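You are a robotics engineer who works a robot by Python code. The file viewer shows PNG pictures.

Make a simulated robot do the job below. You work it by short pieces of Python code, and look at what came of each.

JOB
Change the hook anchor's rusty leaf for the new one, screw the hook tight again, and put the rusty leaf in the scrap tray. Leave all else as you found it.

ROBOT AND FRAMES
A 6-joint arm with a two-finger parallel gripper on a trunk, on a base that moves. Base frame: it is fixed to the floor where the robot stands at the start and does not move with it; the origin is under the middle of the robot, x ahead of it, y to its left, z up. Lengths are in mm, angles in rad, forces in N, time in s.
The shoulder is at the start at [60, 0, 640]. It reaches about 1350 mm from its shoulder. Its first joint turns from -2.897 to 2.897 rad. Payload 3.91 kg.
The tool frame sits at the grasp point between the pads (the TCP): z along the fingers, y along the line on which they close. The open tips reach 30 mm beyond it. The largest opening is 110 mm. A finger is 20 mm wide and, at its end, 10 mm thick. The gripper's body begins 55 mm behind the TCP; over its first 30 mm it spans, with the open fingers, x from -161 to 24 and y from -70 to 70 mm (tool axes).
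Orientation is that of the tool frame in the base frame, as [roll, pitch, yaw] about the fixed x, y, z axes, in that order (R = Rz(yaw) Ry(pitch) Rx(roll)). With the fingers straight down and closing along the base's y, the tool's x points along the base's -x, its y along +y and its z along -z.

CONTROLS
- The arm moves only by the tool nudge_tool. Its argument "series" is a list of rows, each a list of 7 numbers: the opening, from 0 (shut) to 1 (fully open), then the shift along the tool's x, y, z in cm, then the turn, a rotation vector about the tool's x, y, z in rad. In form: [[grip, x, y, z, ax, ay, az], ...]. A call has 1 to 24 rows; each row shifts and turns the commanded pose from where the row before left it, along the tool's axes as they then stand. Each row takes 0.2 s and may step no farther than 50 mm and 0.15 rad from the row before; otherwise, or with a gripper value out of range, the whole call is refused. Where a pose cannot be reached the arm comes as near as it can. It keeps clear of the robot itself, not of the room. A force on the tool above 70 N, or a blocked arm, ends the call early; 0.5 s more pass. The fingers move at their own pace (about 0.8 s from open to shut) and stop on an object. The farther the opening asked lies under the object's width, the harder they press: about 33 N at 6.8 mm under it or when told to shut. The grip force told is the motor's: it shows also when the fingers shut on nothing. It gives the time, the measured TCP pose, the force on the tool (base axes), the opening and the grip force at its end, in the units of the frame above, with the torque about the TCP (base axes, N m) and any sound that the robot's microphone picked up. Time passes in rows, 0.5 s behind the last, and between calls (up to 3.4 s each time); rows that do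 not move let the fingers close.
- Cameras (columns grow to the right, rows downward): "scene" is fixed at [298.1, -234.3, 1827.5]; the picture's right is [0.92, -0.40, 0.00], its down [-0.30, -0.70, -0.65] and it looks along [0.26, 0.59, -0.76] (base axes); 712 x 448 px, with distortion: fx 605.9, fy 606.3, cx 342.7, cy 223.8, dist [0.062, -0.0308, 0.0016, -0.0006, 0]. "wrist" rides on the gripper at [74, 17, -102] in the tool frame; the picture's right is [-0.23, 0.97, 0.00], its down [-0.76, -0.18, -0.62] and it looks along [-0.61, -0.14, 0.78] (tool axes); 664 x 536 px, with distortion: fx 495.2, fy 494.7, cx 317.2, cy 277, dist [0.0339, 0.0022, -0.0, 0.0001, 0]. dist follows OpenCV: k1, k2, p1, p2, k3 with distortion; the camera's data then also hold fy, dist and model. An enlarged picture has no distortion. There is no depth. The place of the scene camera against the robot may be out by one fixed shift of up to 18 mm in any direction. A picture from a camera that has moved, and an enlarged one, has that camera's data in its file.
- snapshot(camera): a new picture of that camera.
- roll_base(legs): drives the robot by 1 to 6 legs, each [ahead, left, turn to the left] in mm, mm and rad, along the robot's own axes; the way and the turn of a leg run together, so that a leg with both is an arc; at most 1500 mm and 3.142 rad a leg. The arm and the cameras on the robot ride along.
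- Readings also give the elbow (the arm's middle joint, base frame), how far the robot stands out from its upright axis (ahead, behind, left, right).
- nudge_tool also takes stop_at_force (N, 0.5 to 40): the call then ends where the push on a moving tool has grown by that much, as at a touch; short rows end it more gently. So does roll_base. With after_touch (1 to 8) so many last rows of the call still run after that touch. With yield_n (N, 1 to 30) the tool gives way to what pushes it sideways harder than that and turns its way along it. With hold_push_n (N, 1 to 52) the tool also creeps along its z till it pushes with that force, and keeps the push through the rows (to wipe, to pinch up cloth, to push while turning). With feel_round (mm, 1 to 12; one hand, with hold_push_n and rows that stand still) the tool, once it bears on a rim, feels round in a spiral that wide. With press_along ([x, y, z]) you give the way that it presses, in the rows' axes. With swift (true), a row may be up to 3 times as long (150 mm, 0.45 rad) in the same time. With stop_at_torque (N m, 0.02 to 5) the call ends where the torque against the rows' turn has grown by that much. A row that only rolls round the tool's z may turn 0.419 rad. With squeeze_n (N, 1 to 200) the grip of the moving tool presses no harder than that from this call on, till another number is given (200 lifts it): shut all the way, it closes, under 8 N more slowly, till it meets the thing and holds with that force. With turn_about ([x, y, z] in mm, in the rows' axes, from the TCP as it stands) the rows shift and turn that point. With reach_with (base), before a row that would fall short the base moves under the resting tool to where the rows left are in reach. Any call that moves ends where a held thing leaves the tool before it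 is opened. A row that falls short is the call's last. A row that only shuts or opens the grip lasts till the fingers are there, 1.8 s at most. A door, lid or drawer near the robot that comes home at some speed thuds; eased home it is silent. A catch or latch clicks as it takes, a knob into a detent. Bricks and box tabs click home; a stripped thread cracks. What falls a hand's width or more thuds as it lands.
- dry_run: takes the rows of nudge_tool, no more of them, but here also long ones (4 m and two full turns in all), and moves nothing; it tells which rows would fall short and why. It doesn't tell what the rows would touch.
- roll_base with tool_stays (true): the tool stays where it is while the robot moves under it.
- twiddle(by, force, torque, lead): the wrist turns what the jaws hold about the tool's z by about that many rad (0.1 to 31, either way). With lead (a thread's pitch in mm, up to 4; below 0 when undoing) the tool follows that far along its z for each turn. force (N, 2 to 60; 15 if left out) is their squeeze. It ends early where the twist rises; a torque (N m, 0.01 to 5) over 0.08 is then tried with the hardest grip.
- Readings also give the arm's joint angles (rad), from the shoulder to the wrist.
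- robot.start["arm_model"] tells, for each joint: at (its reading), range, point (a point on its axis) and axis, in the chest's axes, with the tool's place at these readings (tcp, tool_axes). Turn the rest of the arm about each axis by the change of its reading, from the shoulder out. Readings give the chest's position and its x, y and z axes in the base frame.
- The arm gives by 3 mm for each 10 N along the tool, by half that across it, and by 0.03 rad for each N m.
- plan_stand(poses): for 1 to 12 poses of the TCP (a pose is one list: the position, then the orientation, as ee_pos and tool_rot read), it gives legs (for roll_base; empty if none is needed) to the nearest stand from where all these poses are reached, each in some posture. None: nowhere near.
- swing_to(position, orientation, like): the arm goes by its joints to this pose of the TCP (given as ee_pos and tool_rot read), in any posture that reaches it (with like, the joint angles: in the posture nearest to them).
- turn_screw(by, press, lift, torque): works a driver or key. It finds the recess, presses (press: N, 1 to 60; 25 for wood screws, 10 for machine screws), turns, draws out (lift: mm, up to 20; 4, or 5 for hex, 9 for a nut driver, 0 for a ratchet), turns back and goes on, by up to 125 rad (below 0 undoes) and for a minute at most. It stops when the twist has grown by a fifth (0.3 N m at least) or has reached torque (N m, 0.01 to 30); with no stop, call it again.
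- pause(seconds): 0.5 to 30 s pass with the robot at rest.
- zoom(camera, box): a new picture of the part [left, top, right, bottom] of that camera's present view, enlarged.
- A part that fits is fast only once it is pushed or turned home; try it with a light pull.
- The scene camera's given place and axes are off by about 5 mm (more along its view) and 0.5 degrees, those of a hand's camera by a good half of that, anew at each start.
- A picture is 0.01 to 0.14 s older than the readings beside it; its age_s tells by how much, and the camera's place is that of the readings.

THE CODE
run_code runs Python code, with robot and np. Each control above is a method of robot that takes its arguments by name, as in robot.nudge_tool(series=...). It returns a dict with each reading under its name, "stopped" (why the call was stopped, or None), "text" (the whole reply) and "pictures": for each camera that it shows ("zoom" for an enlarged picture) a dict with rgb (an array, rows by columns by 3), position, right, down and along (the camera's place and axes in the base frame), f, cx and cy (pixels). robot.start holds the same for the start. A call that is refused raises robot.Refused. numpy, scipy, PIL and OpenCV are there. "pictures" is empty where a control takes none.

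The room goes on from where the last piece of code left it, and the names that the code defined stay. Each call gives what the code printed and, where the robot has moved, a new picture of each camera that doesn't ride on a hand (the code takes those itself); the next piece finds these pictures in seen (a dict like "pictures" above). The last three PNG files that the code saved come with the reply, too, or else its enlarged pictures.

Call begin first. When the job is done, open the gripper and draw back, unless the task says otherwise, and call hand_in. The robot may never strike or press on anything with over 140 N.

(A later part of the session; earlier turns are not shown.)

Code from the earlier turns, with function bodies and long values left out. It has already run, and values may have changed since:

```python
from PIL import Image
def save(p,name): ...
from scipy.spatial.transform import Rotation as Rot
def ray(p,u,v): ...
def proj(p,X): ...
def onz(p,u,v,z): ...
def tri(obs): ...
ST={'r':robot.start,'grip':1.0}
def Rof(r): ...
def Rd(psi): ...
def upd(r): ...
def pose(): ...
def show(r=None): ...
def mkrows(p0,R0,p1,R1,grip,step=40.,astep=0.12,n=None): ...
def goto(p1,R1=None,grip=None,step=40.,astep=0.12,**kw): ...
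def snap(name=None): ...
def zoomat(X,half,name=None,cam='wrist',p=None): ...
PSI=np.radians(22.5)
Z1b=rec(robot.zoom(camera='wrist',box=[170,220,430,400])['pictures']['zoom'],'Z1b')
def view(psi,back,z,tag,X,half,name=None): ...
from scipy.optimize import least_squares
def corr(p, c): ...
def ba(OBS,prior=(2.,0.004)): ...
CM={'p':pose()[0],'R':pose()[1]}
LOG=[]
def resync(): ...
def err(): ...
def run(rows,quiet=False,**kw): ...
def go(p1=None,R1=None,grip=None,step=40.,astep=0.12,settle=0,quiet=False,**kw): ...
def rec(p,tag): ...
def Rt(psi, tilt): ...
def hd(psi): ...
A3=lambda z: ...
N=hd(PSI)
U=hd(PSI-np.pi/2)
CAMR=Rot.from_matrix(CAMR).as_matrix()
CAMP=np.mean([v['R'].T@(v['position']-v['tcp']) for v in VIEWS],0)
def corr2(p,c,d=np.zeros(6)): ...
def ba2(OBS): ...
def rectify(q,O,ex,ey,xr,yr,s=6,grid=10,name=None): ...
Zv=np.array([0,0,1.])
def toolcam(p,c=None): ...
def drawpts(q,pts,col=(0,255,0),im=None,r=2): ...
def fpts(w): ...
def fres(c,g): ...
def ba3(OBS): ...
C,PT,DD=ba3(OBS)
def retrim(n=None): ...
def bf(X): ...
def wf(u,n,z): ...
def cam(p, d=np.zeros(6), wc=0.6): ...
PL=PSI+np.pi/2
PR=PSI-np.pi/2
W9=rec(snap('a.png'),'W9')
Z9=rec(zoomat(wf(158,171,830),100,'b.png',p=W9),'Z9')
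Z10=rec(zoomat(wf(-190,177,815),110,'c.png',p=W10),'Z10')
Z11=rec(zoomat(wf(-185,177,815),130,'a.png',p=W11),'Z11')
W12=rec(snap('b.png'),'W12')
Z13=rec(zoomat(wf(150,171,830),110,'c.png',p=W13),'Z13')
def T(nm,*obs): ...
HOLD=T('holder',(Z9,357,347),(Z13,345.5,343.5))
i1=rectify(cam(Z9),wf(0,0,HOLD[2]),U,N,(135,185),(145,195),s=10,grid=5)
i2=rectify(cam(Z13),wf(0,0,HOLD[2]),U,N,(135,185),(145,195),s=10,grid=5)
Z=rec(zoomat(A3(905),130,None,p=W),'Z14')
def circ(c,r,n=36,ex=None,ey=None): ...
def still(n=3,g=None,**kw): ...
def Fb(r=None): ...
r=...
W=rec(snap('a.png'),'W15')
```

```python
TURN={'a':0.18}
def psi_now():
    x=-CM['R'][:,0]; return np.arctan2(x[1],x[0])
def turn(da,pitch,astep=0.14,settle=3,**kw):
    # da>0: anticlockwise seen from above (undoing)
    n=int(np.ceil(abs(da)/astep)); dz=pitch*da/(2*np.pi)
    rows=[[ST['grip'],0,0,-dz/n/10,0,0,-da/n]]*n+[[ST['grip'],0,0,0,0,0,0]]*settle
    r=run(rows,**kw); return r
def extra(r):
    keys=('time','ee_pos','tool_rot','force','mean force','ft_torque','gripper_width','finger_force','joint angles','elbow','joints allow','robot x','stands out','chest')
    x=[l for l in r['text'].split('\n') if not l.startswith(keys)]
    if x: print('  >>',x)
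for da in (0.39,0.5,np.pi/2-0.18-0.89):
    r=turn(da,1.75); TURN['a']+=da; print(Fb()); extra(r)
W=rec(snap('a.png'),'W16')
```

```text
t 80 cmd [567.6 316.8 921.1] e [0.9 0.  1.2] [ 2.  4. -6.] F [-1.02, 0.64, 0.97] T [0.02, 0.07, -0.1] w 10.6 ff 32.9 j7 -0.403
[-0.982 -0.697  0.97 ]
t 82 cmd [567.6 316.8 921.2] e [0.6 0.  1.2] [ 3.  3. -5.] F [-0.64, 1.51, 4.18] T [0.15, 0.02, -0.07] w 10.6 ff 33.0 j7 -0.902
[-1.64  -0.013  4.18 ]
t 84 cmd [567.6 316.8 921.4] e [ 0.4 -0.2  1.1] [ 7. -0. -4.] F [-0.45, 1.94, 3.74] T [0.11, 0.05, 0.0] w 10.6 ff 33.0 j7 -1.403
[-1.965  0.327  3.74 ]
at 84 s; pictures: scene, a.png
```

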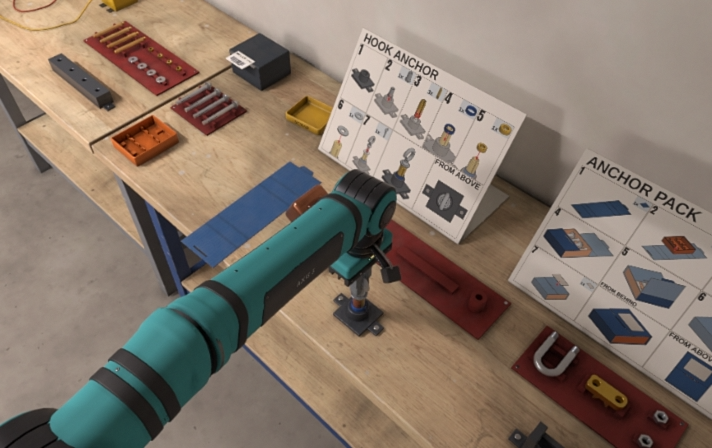

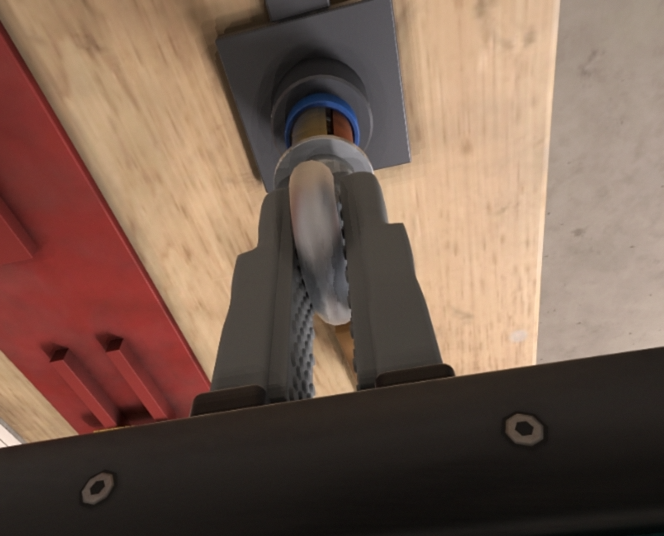

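```python
def swingback(da,g):
    n=int(np.ceil(abs(da)/0.4))
    return run([[g,0,0,0,0,0,-da/n]]*n+[[g,0,0,0,0,0,0]],quiet=True)
GO=60/110
still(2,GO)
Wa=rec(snap(),'Wa'); Za=rec(robot.zoom(camera='wrist',box=[200,120,460,330])['pictures']['zoom'],'Za'); save(Za,'a.png')
swingback(-np.pi,GO)
still(3,0.0); print(Fb())
for k in range(2):
    r=turn(np.pi/2,2.5); TURN['a']+=np.pi/2; print(Fb()); extra(r)
still(2,GO)
Zb=rec(robot.zoom(camera='wrist',box=[200,120,460,330])['pictures']['zoom'],'Zb'); save(Zb,'b.png')
swingback(-np.pi,GO)
still(3,0.0); print(Fb())
for k in range(2):
    r=turn(np.pi/2,2.5); TURN['a']+=np.pi/2; print(Fb()); extra(r)
still(2,GO)
Zc=rec(robot.zoom(camera='wrist',box=[200,120,460,330])['pictures']['zoom'],'Zc'); save(Zc,'c.png')
```

```text
t 85 cmd [567.6 316.8 921.4] e [1.3 1.  0.9] [ 4.  7. -3.] F [-0.31, -0.05, 0.53] T [0.0, -0.05, 0.03] w 60.2 ff 0.1 j7 -1.405
t 89 cmd [567.6 316.8 921.4] e [ 1.6 -0.7  0.1] [-2. -0. -3.] F [-0.86, -0.16, 0.72] T [-0.01, 0.11, -0.01] w 10.9 ff 33.2 j7 1.742
[-0.181 -0.856  0.72 ]
t 92 cmd [567.6 316.8 922. ] e [ 1.7 -0.7 -0.1] [ 3.  2. -3.] F [-0.16, 1.18, 0.03] T [0.04, 0.08, -0.02] w 10.9 ff 32.7 j7 0.166
[-1.151  0.304  0.03 ]
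t 95 cmd [567.6 316.8 922.6] e [1.  0.1 0.4] [1. 1. 1.] F [-1.31, 1.04, -0.79] T [0.18, 0.13, 0.0] w 10.9 ff 33.1 j7 -1.407
[-1.462 -0.812 -0.79 ]
t 96 cmd [567.6 316.8 922.6] e [1.  0.6 0.7] [-4. -3. -2.] F [-0.44, 0.28, -0.85] T [-0.03, -0.02, 0.03] w 60.2 ff 0.0 j7 -1.4
t 100 cmd [567.6 316.8 922.6] e [-0.2 -0.2  2.3] [ 2.  4. -2.] F [-0.26, 0.13, 1.19] T [0.01, 0.09, 0.0] w 10.6 ff 32.7 j7 1.738
[-0.22 -0.19  1.19]
t 103 cmd [567.6 316.8 923.3] e [ 0.1 -0.1  2. ] [-1.  3. -1.] F [-1.57, -0.03, -0.12] T [-0.05, 0.24, -0.01] w 10.6 ff 32.7 j7 0.168
[-0.573 -1.462 -0.12 ]
t 106 cmd [567.6 316.8 923.9] e [0.9 0.8 1.6] [ 1.  3. -4.] F [-0.99, 0.33, -1.82] T [0.05, 0.09, -0.07] w 10.6 ff 33.2 j7 -1.401
[-0.684 -0.788 -1.82 ]
t 107 cmd [567.6 316.8 923.9] e [-0.2 -1.8  2.6] [-3.  0. -6.] F [0.23, -0.2, -0.34] T [0.0, 0.0, 0.01] w 60.2 ff 0.0 j7 -1.398
at 107 s; pictures: scene, a.png, b.png, c.png
```

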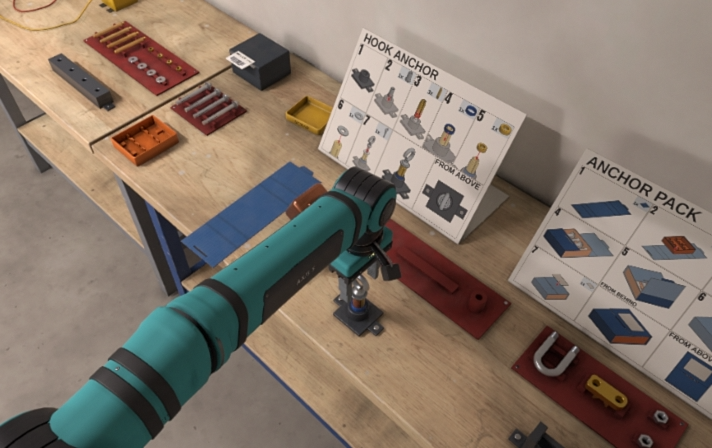

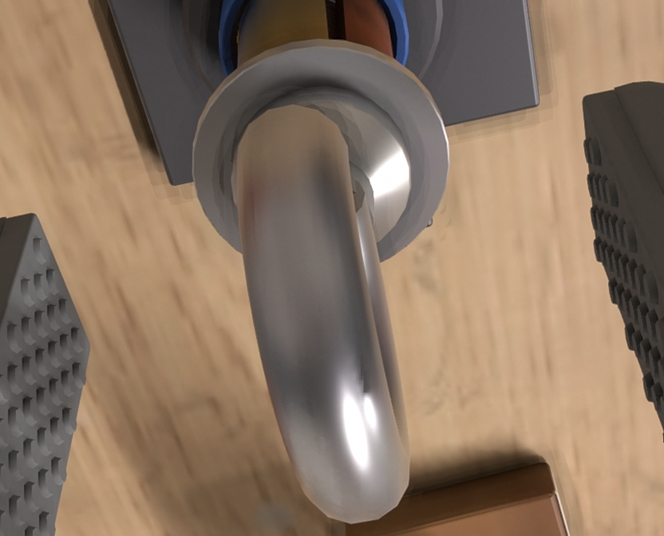

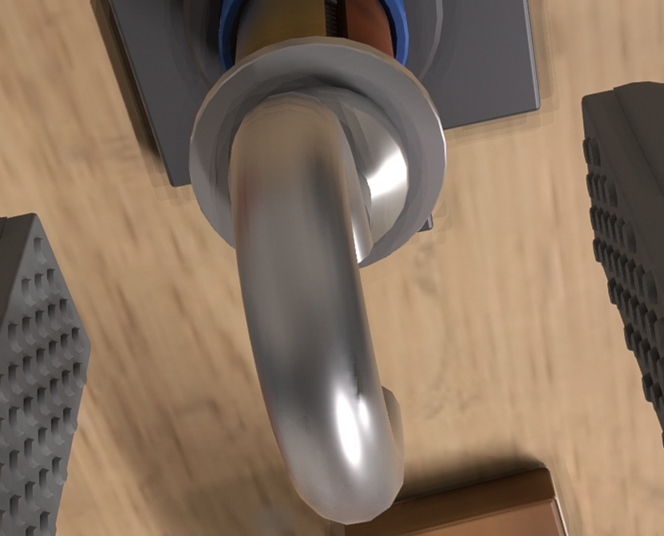

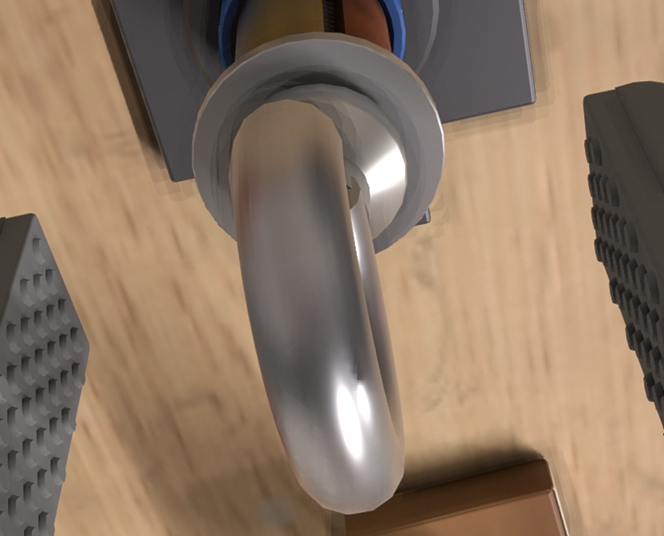

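```python
def dzm(dz,settle=4,**kw): return go(CM['p']+[0,0,dz],settle=settle,quiet=True,**kw)
def stroke(pitch=1.75):
    swingback(-np.pi,GO)
    still(3,0.0,quiet=True); f0=Fb()
    r=turn(np.pi,pitch,astep=0.15,settle=3,quiet=True); TURN['a']+=np.pi; f1=Fb(); extra(r); tz=r['ft_torque'][2]
    r=dzm(1.5); f2=Fb(); extra(r)
    print('turns %.2f'%(TURN['a']/2/np.pi),'z %.1f'%CM['p'][2],f0.round(1),f1.round(1),f2.round(1),tz,r['gripper_width'])
    return f2[2]
dzm(-0.7)
for k in range(4):
    f=stroke()
    if f>-2.5: print('maybe free'); break
    dzm(-1.5,settle=1); still(2,GO,quiet=True)
Zd=rec(robot.zoom(camera='wrist',box=[200,60,460,330])['pictures']['zoom'],'Zd'); save(Zd,'a.png')
save(robot.zoom(camera='scene',box=[320,265,400,340])['pictures']['zoom'],'b.png')
```

```text
turns 1.75 z 925.6 [-0.4 -0.4  1. ] [-1.6 -1.1  3.4] [-2.4 -0.2 -1.4] -0.04 10.5
maybe free
at 118 s; pictures: scene, a.png, b.png
```

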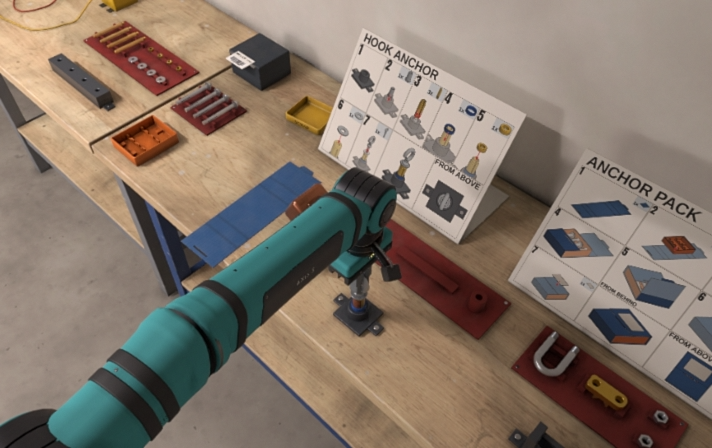

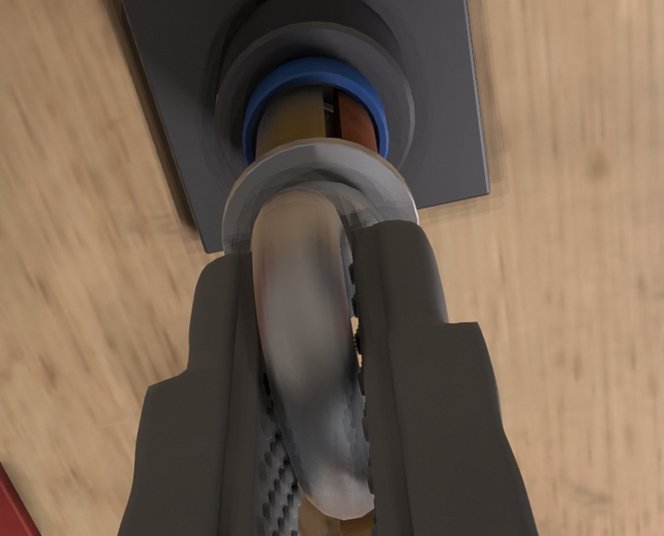

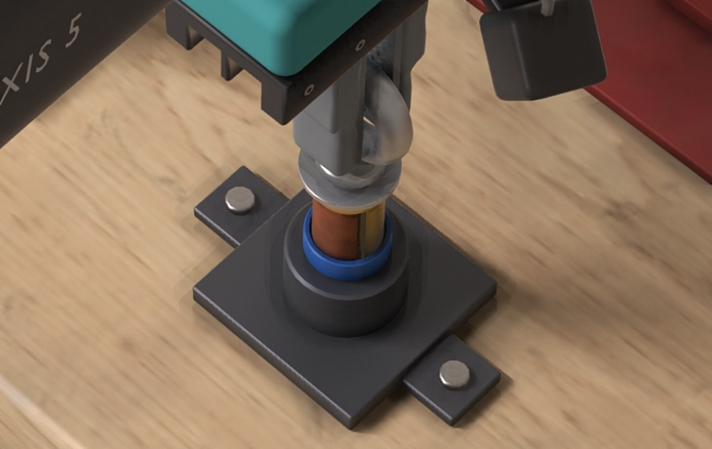

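```python
dzm(1.0); print(Fb()); 
def stroke(pitch=1.75,pull=2.5):
    swingback(-np.pi,GO)
    still(3,0.0,quiet=True); f0=Fb()
    r=turn(np.pi,pitch,astep=0.15,settle=3,quiet=True); TURN['a']+=np.pi; f1=Fb(); extra(r); tz=r['ft_torque'][2]
    r=dzm(pull); f2=Fb(); extra(r)
    print('turns %.2f'%(TURN['a']/2/np.pi),'z %.1f'%CM['p'][2],f0.round(1),f1.round(1),f2.round(1),tz,r['gripper_width'])
    return f2[2]
if Fb()[2]<-3:
    dzm(-2.5,settle=1); still(2,GO,quiet=True)
    for k in range(4):
        f=stroke()
        if f>-2.5: print('maybe free'); break
        dzm(-2.5,settle=1); still(2,GO,quiet=True)
Zd=rec(robot.zoom(camera='wrist',box=[200,60,460,330])['pictures']['zoom'],'Zd'); save(Zd,'a.png')
save(robot.zoom(camera='scene',box=[320,265,400,340])['pictures']['zoom'],'b.png')
```

```text
[-1.618 -0.77  -3.18 ]
turns 2.25 z 927.4 [-0.1 -0.2  0.5] [-0.7 -0.9  1.6] [ 0.4  0.3 -2.5] -0.03 10.6
maybe free
at 130 s; pictures: scene, a.png, b.png
```

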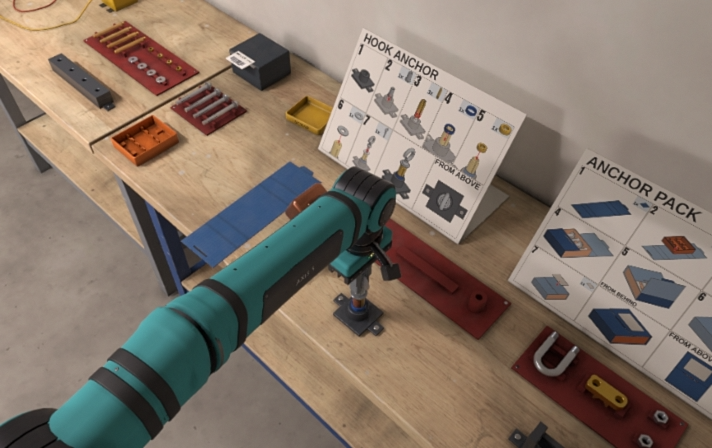

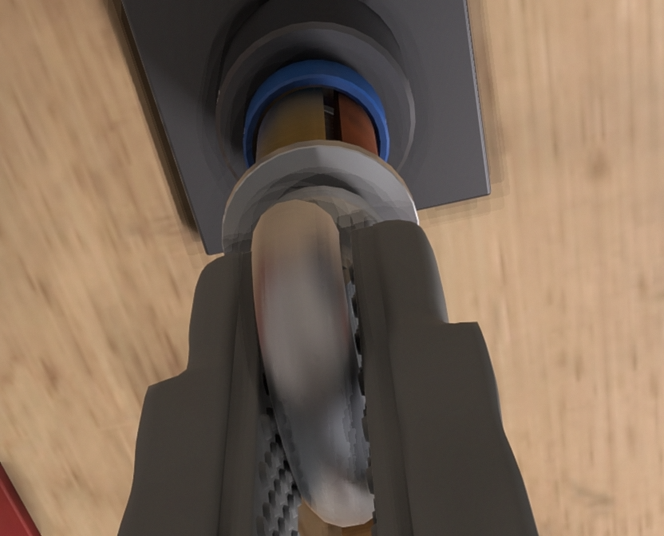

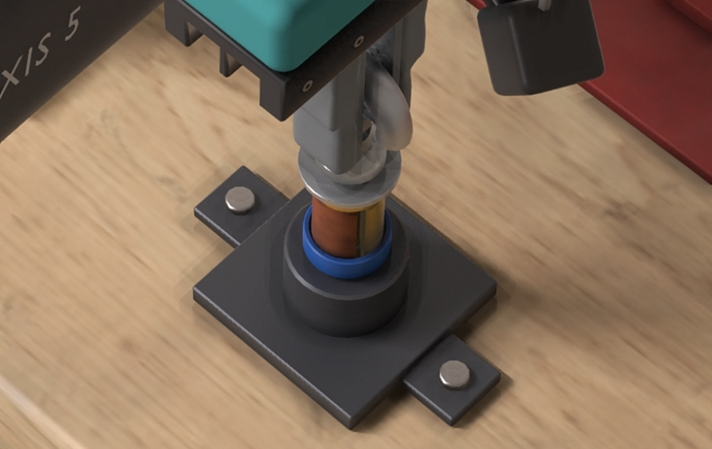

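```python
def szoom(name=None,box=[335,280,385,325]):
    p=robot.zoom(camera='scene',box=box)['pictures']['zoom']
    if name: save(p,name)
    return p
def bluey(p):
    im=np.asarray(p['rgb']).astype(float); m=np.clip(im[...,2]-im[...,0]-25,0,40); ys,xs=np.mgrid[:im.shape[0],:im.shape[1]]
    return np.array([(m*xs).sum(),(m*ys).sum()])/m.sum()
up=szoom(); dzm(-2.5,settle=2); dn=szoom(); print(bluey(up),bluey(dn),Fb())
still(2,GO,quiet=True)
def stroke(pitch=1.75,pull=3.0):
    swingback(-np.pi,GO)
    still(3,0.0,quiet=True); f0=Fb()
    r=turn(np.pi,pitch,astep=0.15,settle=3,quiet=True); TURN['a']+=np.pi; f1=Fb(); extra(r); tz=r['ft_torque'][2]
    dn=szoom(); r=dzm(pull,settle=8); f2=Fb(); extra(r); up=szoom(); d=bluey(up)-bluey(dn)
    print('turns %.2f'%(TURN['a']/2/np.pi),'z %.1f'%CM['p'][2],f0.round(1),f1.round(1),f2.round(1),tz,r['gripper_width'],'ring moved',d.round(1))
    Image.fromarray(np.hstack([dn['rgb'],up['rgb']]).astype('uint8')).save('a.png')
    return f2[2],d
for k in range(4):
    f,d=stroke()
    if f>-1.9 and abs(d[1])<1.5: print('maybe free'); break
    dzm(-3.0,settle=1); still(2,GO,quiet=True)
```

```text
[319.71  276.751] [319.849 278.85 ] [ 0.155 -0.41   0.74 ]
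turns 2.75 z 928.8 [-0.4 -0.1 -0.2] [-0.9 -1.6  1.6] [ 0.1  0.1 -2.7] -0.06 11.0 ring moved [ 0.2 -5.3]
turns 3.25 z 929.7 [0.5 0.2 0.2] [-1.3 -0.8  1. ] [-0.8  0.1 -3.1] 0.0 10.5 ring moved [ 1.4 -1.9]
turns 3.75 z 930.6 [-0.8  0.   0.3] [ 0.5 -1.   1.3] [ 0.3 -0.  -2.6] -0.06 10.7 ring moved [-0.3 -2.5]
turns 4.25 z 931.4 [-0.2 -0.3  0.8] [-0.6 -1.   3.4] [ 0.3  0.  -2.7] -0.04 10.9 ring moved [ 0.6 -5.1]
at 179 s; pictures: scene, a.png
```

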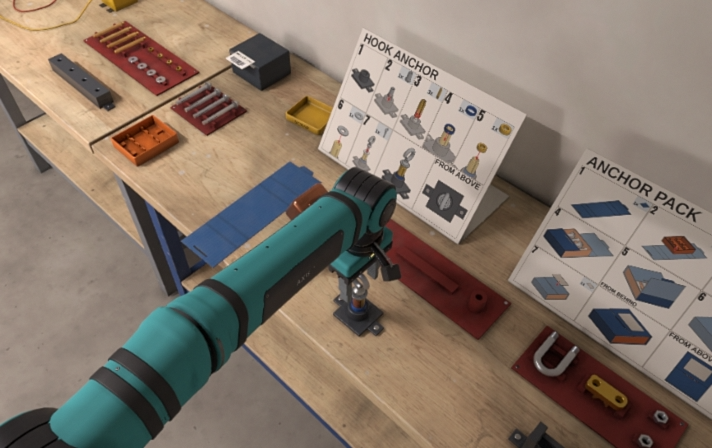

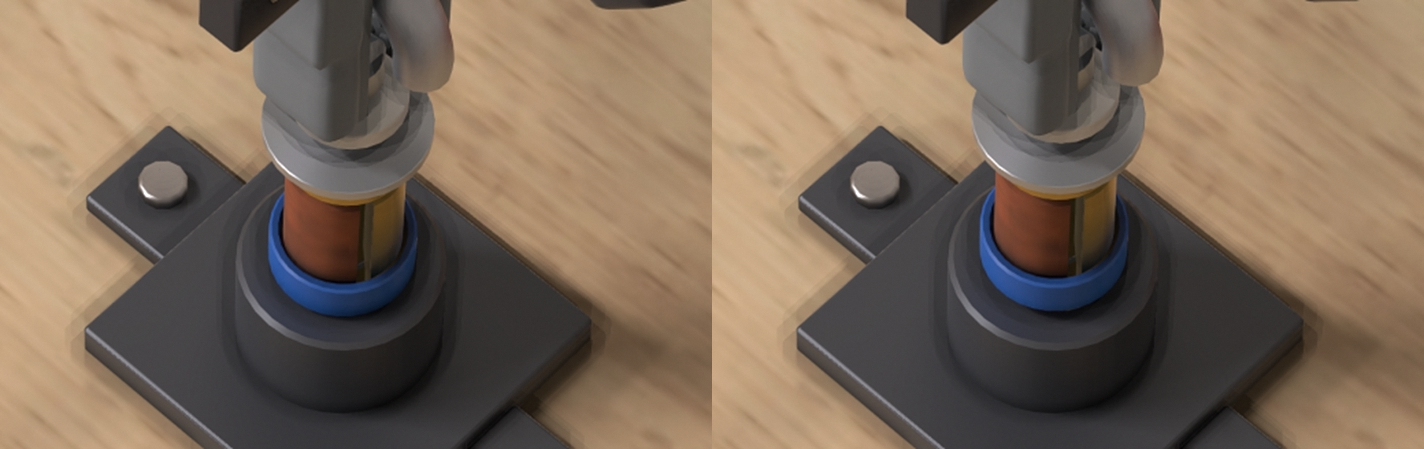

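```python
for k in range(6):
    f,d=stroke()
    if f>-1.9 and abs(d[1])<1.5: print('maybe free'); break
    dzm(-3.0,settle=1); still(2,GO,quiet=True)
Zd=rec(robot.zoom(camera='wrist',box=[200,60,460,330])['pictures']['zoom'],'Zd'); save(Zd,'b.png')
```

```text
turns 4.75 z 932.3 [ 0.7 -0.1  0.2] [-0.7 -1.5  1.4] [-1.2 -1.3 -3.2] -0.02 10.6 ring moved [ 2.4 -3. ]
turns 5.25 z 933.2 [-0.4 -0.6 -0.2] [ 0.1 -0.1 -0.1] [ 0.1 -0.2 -1. ] 0.01 11.0 ring moved [-0.3  0.3]
maybe free
at 201 s; pictures: scene, a.png, b.png
```

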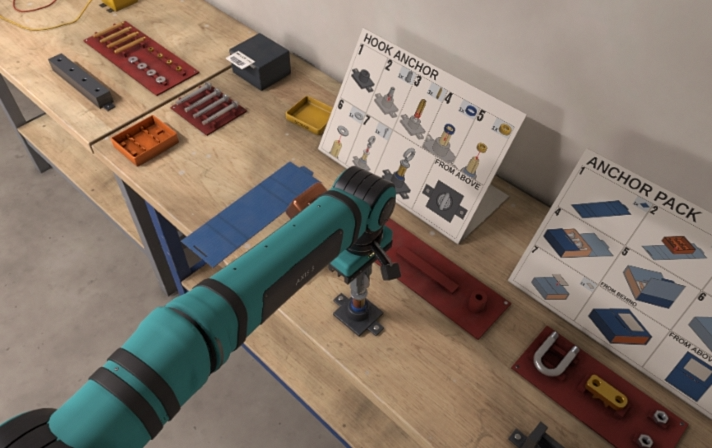

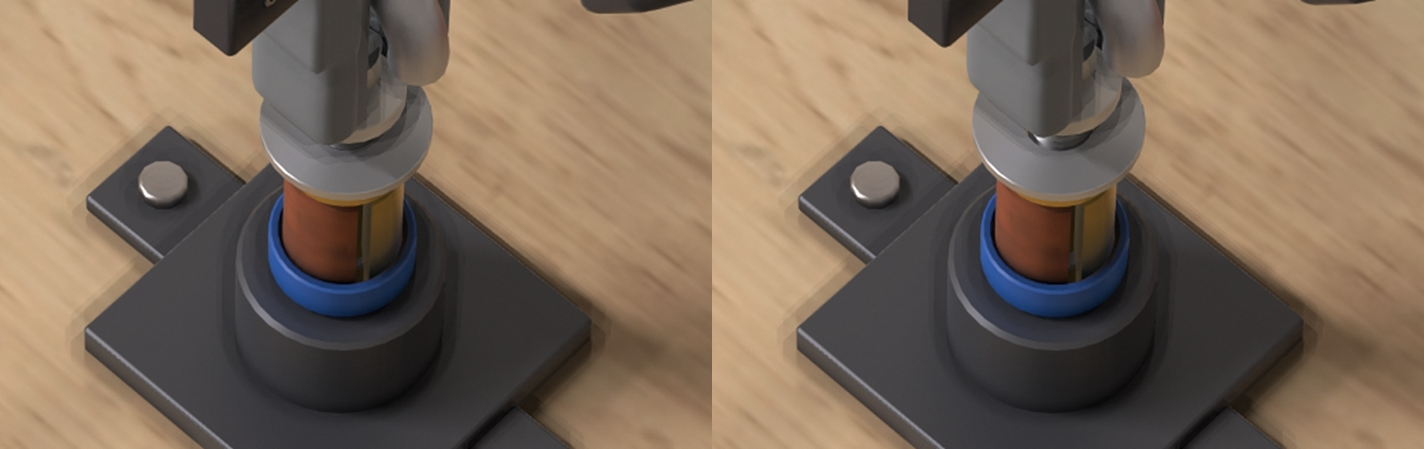

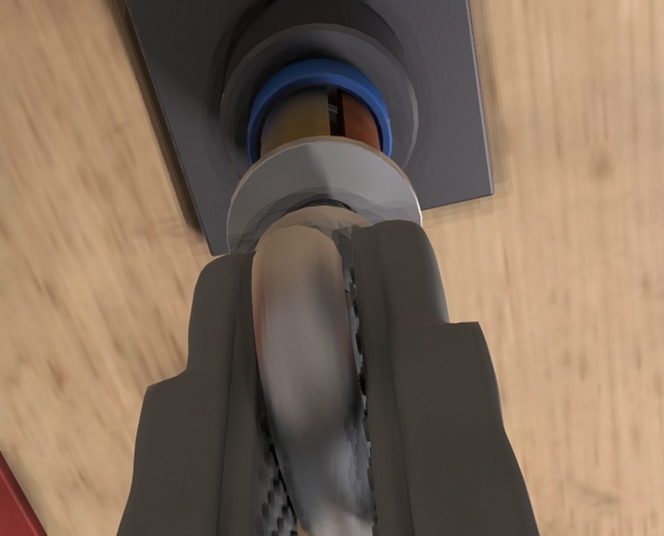

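```python
HOOK_FREE_Z=CM['p'][2]-3
ims=[]
for d in (10,15,15):
    dzm(d,step=3); print(CM['p'][2],Fb()); ims.append(szoom(box=[325,250,395,325])['rgb'][:,130:580])
Image.fromarray(np.hstack(ims).astype('uint8')).save('a.png')
Zd=rec(robot.zoom(camera='wrist',box=[200,60,460,330])['pictures']['zoom'],'Zd'); save(Zd,'b.png')
```

```text
943.1873661929206 [ 0.129 -0.054 -1.32 ]
958.1873661929201 [-0.09 -0.06 -1.41]
973.1873661929195 [-0.304 -0.08  -0.95 ]
at 207 s; pictures: scene, a.png, b.png
```

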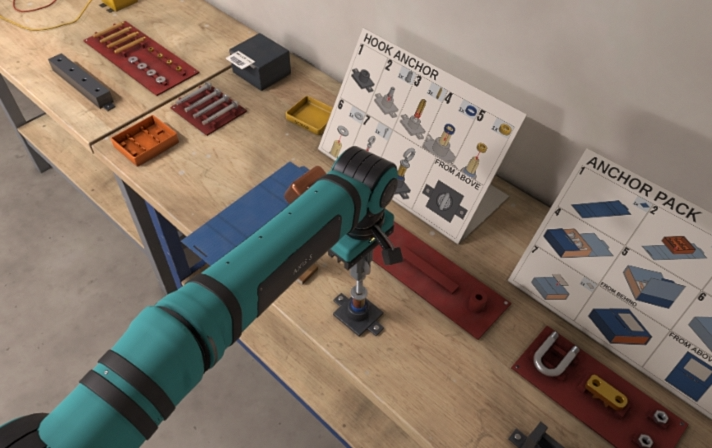

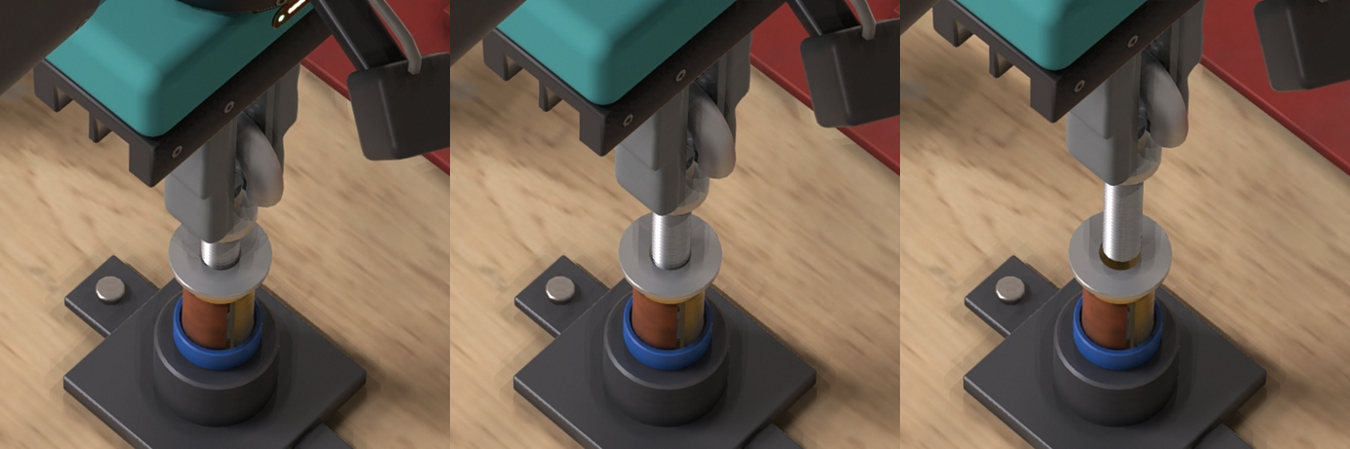

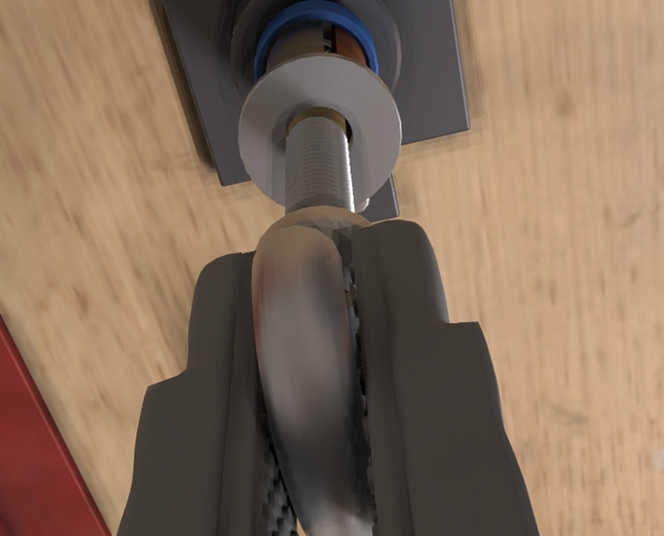

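```python
dzm(30,step=10)
Zh=rec(robot.zoom(camera='wrist',box=[240,60,400,190])['pictures']['zoom'],'Zh')
Image.fromarray(drawpts(toolcam(Zh),np.r_[circ([0,0,94],5,24,np.array([1.,0,0]),np.array([0,1.,0])),circ([0,0,60],5,24,np.array([1.,0,0]),np.array([0,1.,0]))],r=1)).save('a.png')
go(wf(154.2,170.6,1003),Rd(PL),step=25,quiet=True)
go(wf(154.2,170.6,942),Rd(PL),step=15,settle=3)
Zh2=rec(robot.zoom(camera='wrist',box=[240,60,400,190])['pictures']['zoom'],'Zh2')
Image.fromarray(drawpts(cam(Zh2),np.r_[circ(wf(154.2,170.6,839.7),15),circ(wf(154.2,170.6,839.7),7.5)],r=1)).save('b.png')
szoom('c.png',[445,255,515,325])
```

```text
t 213 cmd [784.2 239.7 942. ] e [-0.2 -0.6 -4. ] [ -5.  -5. -10.] F [-0.02, 0.2, -1.29] T [0.01, -0.04, 0.01] w 11.0 ff 33.3 j7 -1.634
at 213 s; pictures: scene, a.png, b.png, c.png
```

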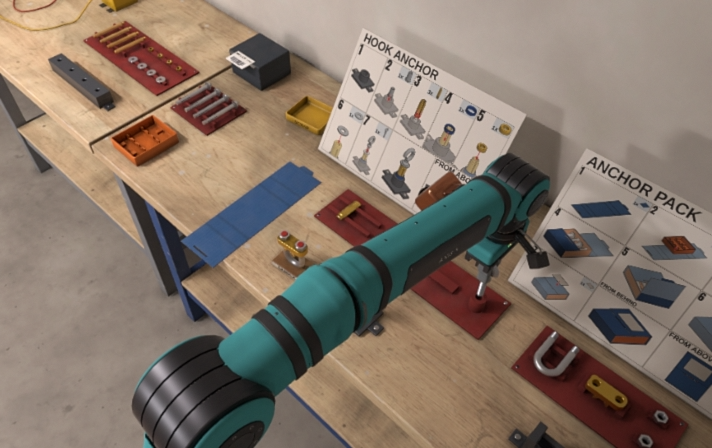

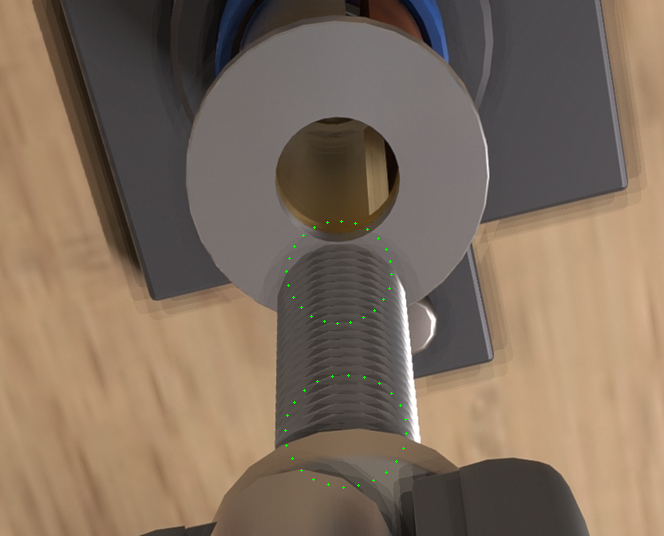

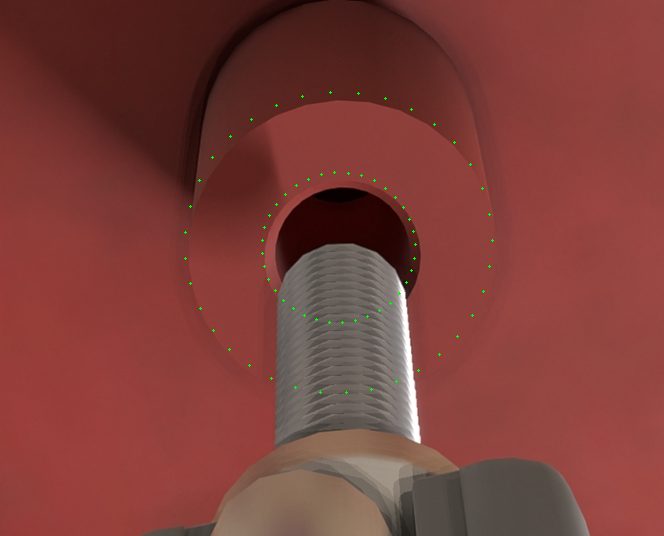

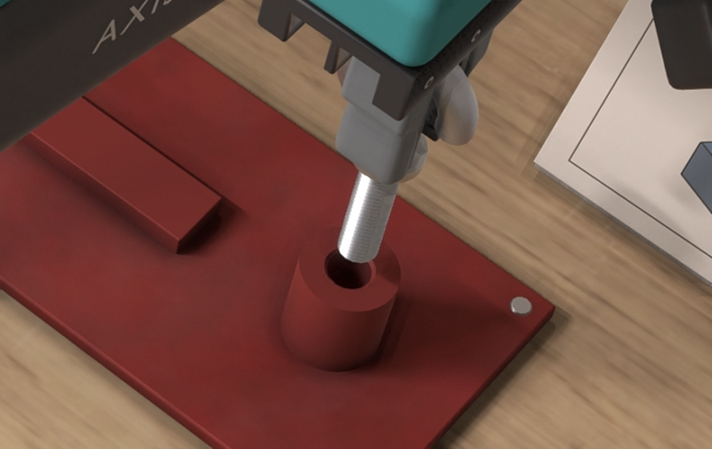

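```python
def descend(total,step,fmax=4.,f0=None,verbose=True,d=None):
    d=np.array([0,0,-1.]) if d is None else np.asarray(d,float)
    f0=Fb() if f0 is None else f0; s=0
    while s<total-1e-6:
        st=min(step,total-s); r=go(CM['p']+d*st,settle=3,step=4,quiet=True); s+=st; f=Fb()-f0; extra(r)
        if verbose: print(bf(CM['p']).round(1),f.round(1),np.array(r['ft_torque']),r['gripper_width'])
        if np.linalg.norm(f)>fmax: return False
    return True
go(CM['p']-0.4*U-0.4*N,quiet=True)
F0=np.array([0,0,-1.2])
ok=descend(9,9,f0=F0) and descend(12,2,f0=F0) and descend(20,4,f0=F0) and descend(14,1.5,f0=F0,fmax=2.5)
szoom('c.png',[445,255,515,325])
```

```text
[153.8 170.2 933. ] [-0.4  0.1 -0.1] [ 0.   -0.01  0.02] 11.0
[153.8 170.2 931. ] [ 0.2  0.2 -0.2] [ 0.04 -0.01 -0.01] 11.0
[153.8 170.2 929. ] [-0.   0.2  0.1] [0.02 0.   0.01] 11.0
[153.8 170.2 927. ] [ 0.4  0.  -0.3] [ 0.01 -0.02 -0.01] 11.0
[153.8 170.2 925. ] [0.2 0.  0.1] [-0.01 -0.02 -0.02] 11.0
[153.8 170.2 923. ] [ 0.1  0.1 -0.3] [0.01 0.03 0.01] 11.0
[153.8 170.2 921. ] [-0.2  0.1 -0.1] [-0.01  0.02  0.  ] 11.0
[153.8 170.2 917. ] [-0.2  0.   0.1] [ 0.   -0.01 -0.02] 11.0
[153.8 170.2 913. ] [-0.2 -0.   0. ] [ 0.03  0.   -0.02] 11.0
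[153.8 170.2 909. ] [ 0.2 -0.2  0. ] [ 0.02  0.01 -0.03] 11.0
[153.8 170.2 905. ] [ 0.1 -0.1 -0.1] [ 0.    0.01 -0.02] 11.0
[153.8 170.2 901. ] [ 0.3 -0.2 -0.6] [-0.02  0.01  0.01] 11.0
[153.8 170.2 899.5] [-0.1 -0.1  0.2] [0.   0.02 0.  ] 11.0
[153.8 170.2 898. ] [0.2 0.3 0.5] [-0.02  0.   -0.02] 11.0
[153.8 170.2 896.5] [-0.5 -0.6  4.4] [0.03 0.08 0.01] 11.0
at 227 s; pictures: scene, c.png
```

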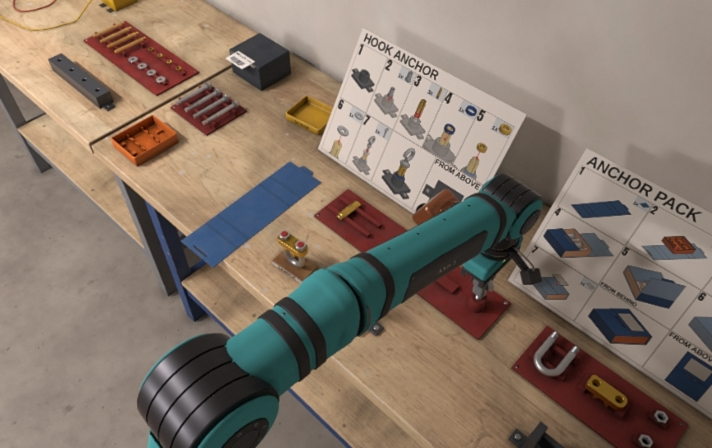

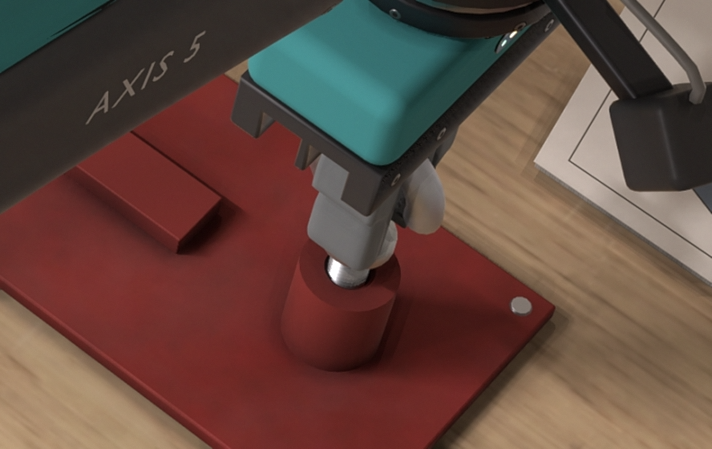

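```python
dzm(1.0,settle=1); HOOK_PARK=(CM['p'].copy(),CM['R'].copy())
still(2,40/110)
go(CM['p']+[0,0,75],step=20,quiet=True)
szoom('c.png',[445,255,515,325])
go(wf(0,0,975),Rd(PL),grip=46/110,quiet=True)
go(wf(0,0,925),Rd(PL),step=20,settle=3)
W=rec(snap('b.png'),'W17'); Zw=rec(zoomat(A3(865),110,None,p=W),'Zw')
Image.fromarray(drawpts(cam(Zw),np.r_[circ(A3(878.5),16),circ(A3(878.5),6.5),circ(A3(832),20),[PT[k] for k in PT]],r=1)).save('a.png')
```

```text
t 228 cmd [783.7 239.9 897.5] e [-0.3  0.1 -3.8] [-6. -4. -9.] F [0.05, -0.4, 0.17] T [0.01, -0.02, 0.03] w 39.8 ff 0.1 j7 -1.63
t 233 cmd [567.6 316.9 925. ] e [ 1.6  1.7 -4.2] [  1.  -1. -10.] F [0.19, 0.05, -0.31] T [0.0, -0.01, 0.01] w 45.9 ff 0.0 j7 -1.396
at 233 s; pictures: scene, c.png, b.png, a.png
```

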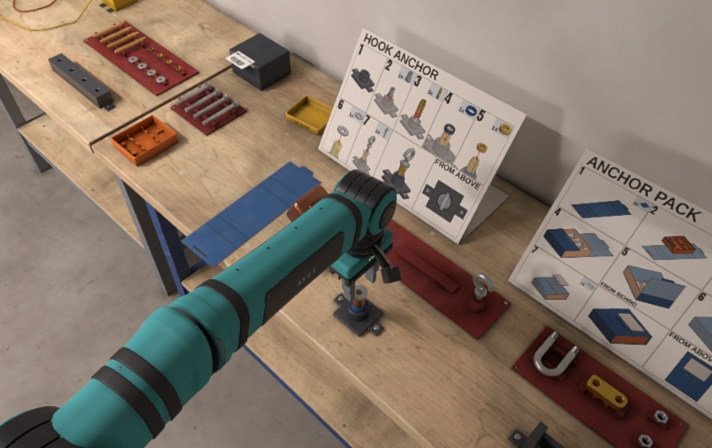

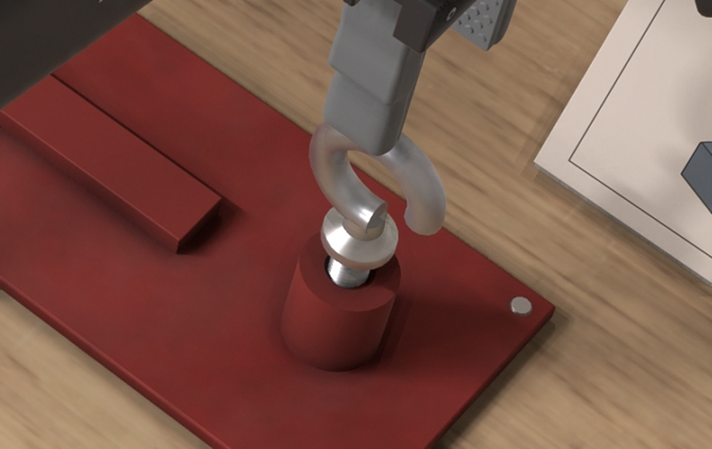

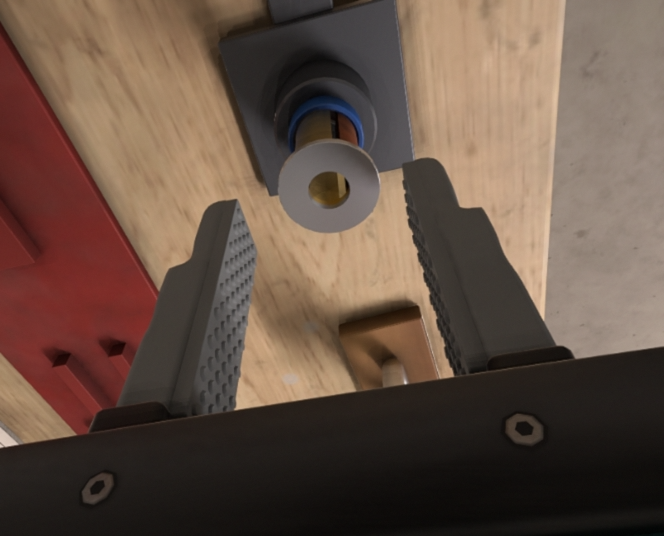

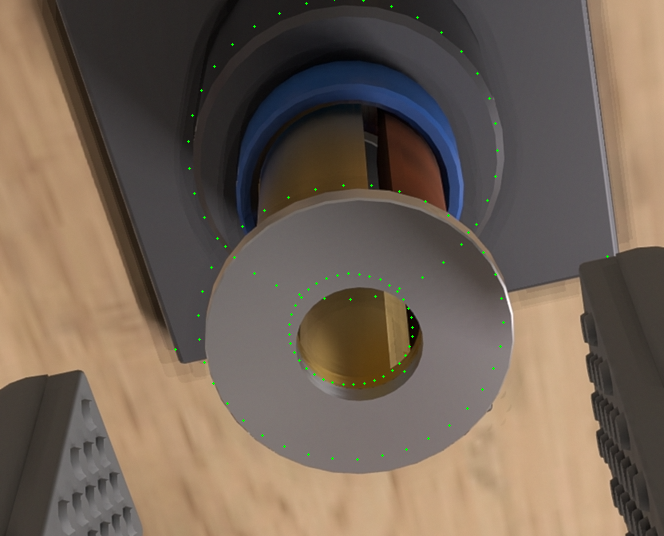

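```python
for i,l in enumerate(LOG):
    if i>20 and i%2==0: print(i,bf(l[0]).round(1),l[2].round(1),(l[3]*1000).round(0))
```

```text
22 [  0.   0. 921.] [1.  0.8 1.9] [ 6. -1. -4.]
24 [  0.    0.  921.2] [0.6 0.  1.2] [ 3.  3. -5.]
26 [  0.    0.  921.4] [1.3 1.  0.9] [ 4.  7. -3.]
28 [  0.    0.  921.4] [ 1.6 -0.7  0.1] [-2. -0. -3.]
30 [  0.    0.  922.6] [1.  0.1 0.4] [1. 1. 1.]
32 [  0.    0.  922.6] [0.4 0.2 1.8] [ 4. -1. -4.]
34 [  0.    0.  923.3] [ 0.1 -0.1  2. ] [-1.  3. -1.]
36 [  0.    0.  923.9] [-0.2 -1.8  2.6] [-3.  0. -6.]
38 [  0.    0.  923.2] [0.7 0.5 2.1] [-2. -4. -2.]
40 [  0.    0.  924.1] [0.4 0.6 2.7] [4. 1. 4.]
42 [  0.    0.  926.6] [ 0.2 -0.7  1. ] [ 3. -0.  1.]
44 [  0.    0.  924.1] [1.6 0.3 2.3] [-4. -4.  1.]
46 [  0.    0.  924.1] [ 2.2 -0.2  1.3] [ 1.  1. -5.]
48 [  0.    0.  927.4] [-0.7  0.4 -0.9] [-3. -1. -2.]
50 [  0.    0.  924.9] [ 1.1 -0.6  1.9] [-2.  1. -3.]
52 [  0.    0.  924.9] [ 0.7  0.6 -0. ] [-1. -2. -5.]
54 [  0.    0.  928.8] [ 2.1  0.1 -0.7] [-3.  2. -3.]
56 [  0.    0.  925.8] [ 0.5  0.4 -0.7] [-1.  0. -3.]
58 [  0.    0.  925.8] [ 0.9  0.4 -0.8] [-4. -4. -3.]
60 [  0.    0.  929.7] [ 0.2  0.6 -1.4] [-2.  1. -7.]
62 [  0.    0.  926.7] [-0.1 -0.1 -0.6] [-3. -1. -7.]
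64 [  0.    0.  926.7] [-0.6  0.8 -1.1] [ 1. -0. -5.]
66 [  0.    0.  930.6] [ 1.5 -0.2 -3. ] [-2.  2. -5.]
68 [  0.    0.  927.6] [ 0.8  0.3 -1.3] [-3. -3. -5.]
70 [  0.    0.  927.6] [ 0.9  0.5 -1.1] [-0.  3. -3.]
72 [  0.    0.  931.4] [ 0.3 -0.2 -4.1] [-4. -0. -8.]
74 [  0.    0.  928.4] [ 0.5 -0.8 -2.3] [-2.  2. -6.]
76 [  0.    0.  928.4] [ 0.6 -0.9 -2.8] [ -1.  -2. -10.]
78 [  0.    0.  932.3] [ 0.8  1.3 -3.4] [-1.  1. -6.]
80 [  0.    0.  929.3] [ 1.5 -0.4 -4.4] [-5. -7. -5.]
82 [  0.    0.  929.3] [ 1.6  0.1 -4.5] [ 0.  2. -6.]
84 [  0.    0.  933.2] [-0.1  0.  -4.9] [ -5.  -5. -10.]
86 [  0.    0.  958.2] [-0.4 -0.5 -3.8] [ -5.  -5. -10.]
88 [   0.     0.  1003.2] [-0.1  0.1 -4.9] [ -5.  -5. -10.]
90 [154.2 170.6 942. ] [-0.2 -0.6 -4. ] [ -5.  -5. -10.]
92 [153.8 170.2 933. ] [ 0.7 -0.7 -3.4] [ -5.  -5. -10.]
94 [153.8 170.2 929. ] [ 1.   0.  -3.3] [ -5.  -5. -10.]
96 [153.8 170.2 925. ] [ 1.4 -1.2 -2.7] [ -5.  -5. -10.]
98 [153.8 170.2 921. ] [ 0.8 -1.6 -5.7] [ -5.  -5. -10.]
100 [153.8 170.2 913. ] [ 0.7 -0.1 -3.3] [ -5.  -5. -10.]
102 [153.8 170.2 905. ] [ 1.7  0.1 -5. ] [ -5.  -5. -10.]
104 [153.8 170.2 899.5] [ 0.8 -0.6 -4.8] [ -5.  -5. -10.]
106 [153.8 170.2 896.5] [-0.5 -0.2 -2.3] [ -3.  -2. -10.]
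108 [153.8 170.2 897.5] [-0.3  0.1 -3.8] [-6. -4. -9.]
110 [  0.   0. 975.] [ 1.8  0.4 -4.8] [-2. -5. -9.]
at 233 s; pictures: none, as the robot has not moved
```

```python
def trim(e,a=np.zeros(3)):
    CM['p']=CM['p']+e; CM['R']=Rot.from_rotvec(a).as_matrix()@CM['R']; LOG.clear()
e=np.mean([l[2] for l in LOG[-26:]],0); a=np.mean(np.unique(np.round([l[3] for l in LOG[-36:]],4),axis=0),0); print(e,a*1000)
HOOK_PARK=(HOOK_PARK[0]+e,HOOK_PARK[1]); HOOK_FREE_Z+=e[2]
trim(e,a)
from scipy.ndimage import map_coordinates,gaussian_filter
def camc(p):
    # camera from the tracked pose alone
    q=dict(p); q['position']=p['cp']+p['cR']@(CAMP+C[:3]); M=p['cR']@Rot.from_rotvec(C[3:6]).as_matrix()@CAMR
    q['right'],q['down'],q['along']=M.T; return q
def edges(q,P,Tn,rng):
    im=q.get('_g')
    if im is None: im=gaussian_filter(np.asarray(q['rgb']).astype(float),(1,1,0)); q['_g']=im
    uv=proj(q,P); t=proj(q,P+0.1*Tn)-uv; t/=np.linalg.norm(t,axis=1)[:,None]; n=np.c_[-t[:,1],t[:,0]]
    s=np.arange(-rng,rng+.01,0.5); out=[];H,W=im.shape[:2]
    for i in range(len(P)):
        prof=0
        for k in (-2,0,2):
            xy=uv[i]+s[:,None]*n[i]+k*t[i]
            prof=prof+np.stack([map_coordinates(im[...,c],[xy[:,1],xy[:,0]],order=1,mode='nearest') for c in range(3)],1)/3
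        if not(3<uv[i,0]<W-3 and 3<uv[i,1]<H-3): continue
        g=np.linalg.norm(np.gradient(prof,axis=0),axis=1); j=np.argmax(g)
        if 0<j<len(s)-1 and g[j]>0.8:
            o=0.5*(g[j-1]-g[j+1])/(g[j-1]-2*g[j]+g[j+1]); out.append((i,uv[i]+(s[j]+0.5*o)*n[i],n[i]))
    return out
def fitcirc(q,c0,rings,free='xy',rng=(14,6,3),name=None,n=72):
    # rings: (dz, r, from_deg, to_deg), angles from U towards N
    P=[];Tn=[]
    for dz,r,a0,a1 in rings:
        t=np.radians(np.linspace(a0,a1,max(4,int(n*(a1-a0)/360)),endpoint=False))
        P.append(dz*Zv+r*(np.cos(t)[:,None]*U+np.sin(t)[:,None]*N)); Tn.append(-np.sin(t)[:,None]*U+np.cos(t)[:,None]*N)
    P=np.vstack(P);Tn=np.vstack(Tn); c=np.array(c0,float); k=len(free); B=np.array([U,N,Zv])[:k]
    for g in rng:
        E=edges(q,c+P,Tn,g); I=[e[0] for e in E]; M=np.array([e[1] for e in E]); Nn=np.array([e[2] for e in E])
        s=least_squares(lambda x:((proj(q,c+x@B+P[I])-M)*Nn).sum(1),np.zeros(k),loss='cauchy',f_scale=1.0); c=c+s.x@B
    if name:
        im=drawpts(q,c+P,r=1)
        for m in M: im[int(m[1])%im.shape[0],int(m[0])%im.shape[1]]=(255,0,0)
        Image.fromarray(im).save(name)
    print('fit',bf(c).round(2),'n',len(E),'/',len(P),'med px %.2f'%np.median(np.abs(s.fun)))
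    return c
go(wf(0,0,925),Rd(PL),settle=3)
Zw=rec(robot.zoom(camera='wrist',box=[180,0,480,242])['pictures']['zoom'],'Zw')
q=camc(Zw)
cw=fitcirc(q,A3(878.5),[(0,16,80,280),(0,6.5,0,360)],'xyz',name='a.png')
cw=fitcirc(q,A3(878.5),[(0,16,80,280),(0,6.5,0,360)],'xy')
Image.fromarray(drawpts(q,np.r_[circ(A3(832),19),[PT[k] for k in PT]],r=1)).save('b.png')
```

```text
[ 0.736 -0.408 -3.895] [-1.9   -2.617 -7.967]
t 234 cmd [567.6 316.8 925. ] e [-0.1  0.2 -1. ] [-0. -2.  1.] F [-0.4, 0.09, -0.03] T [-0.01, 0.02, 0.03] w 45.9 ff 0.1 j7 -1.403
fit [  0.05  -0.35 878.91] n 111 / 112 med px 0.41
fit [ -0.17  -0.31 878.5 ] n 111 / 112 med px 0.42
at 234 s; pictures: scene, a.png, b.png
```

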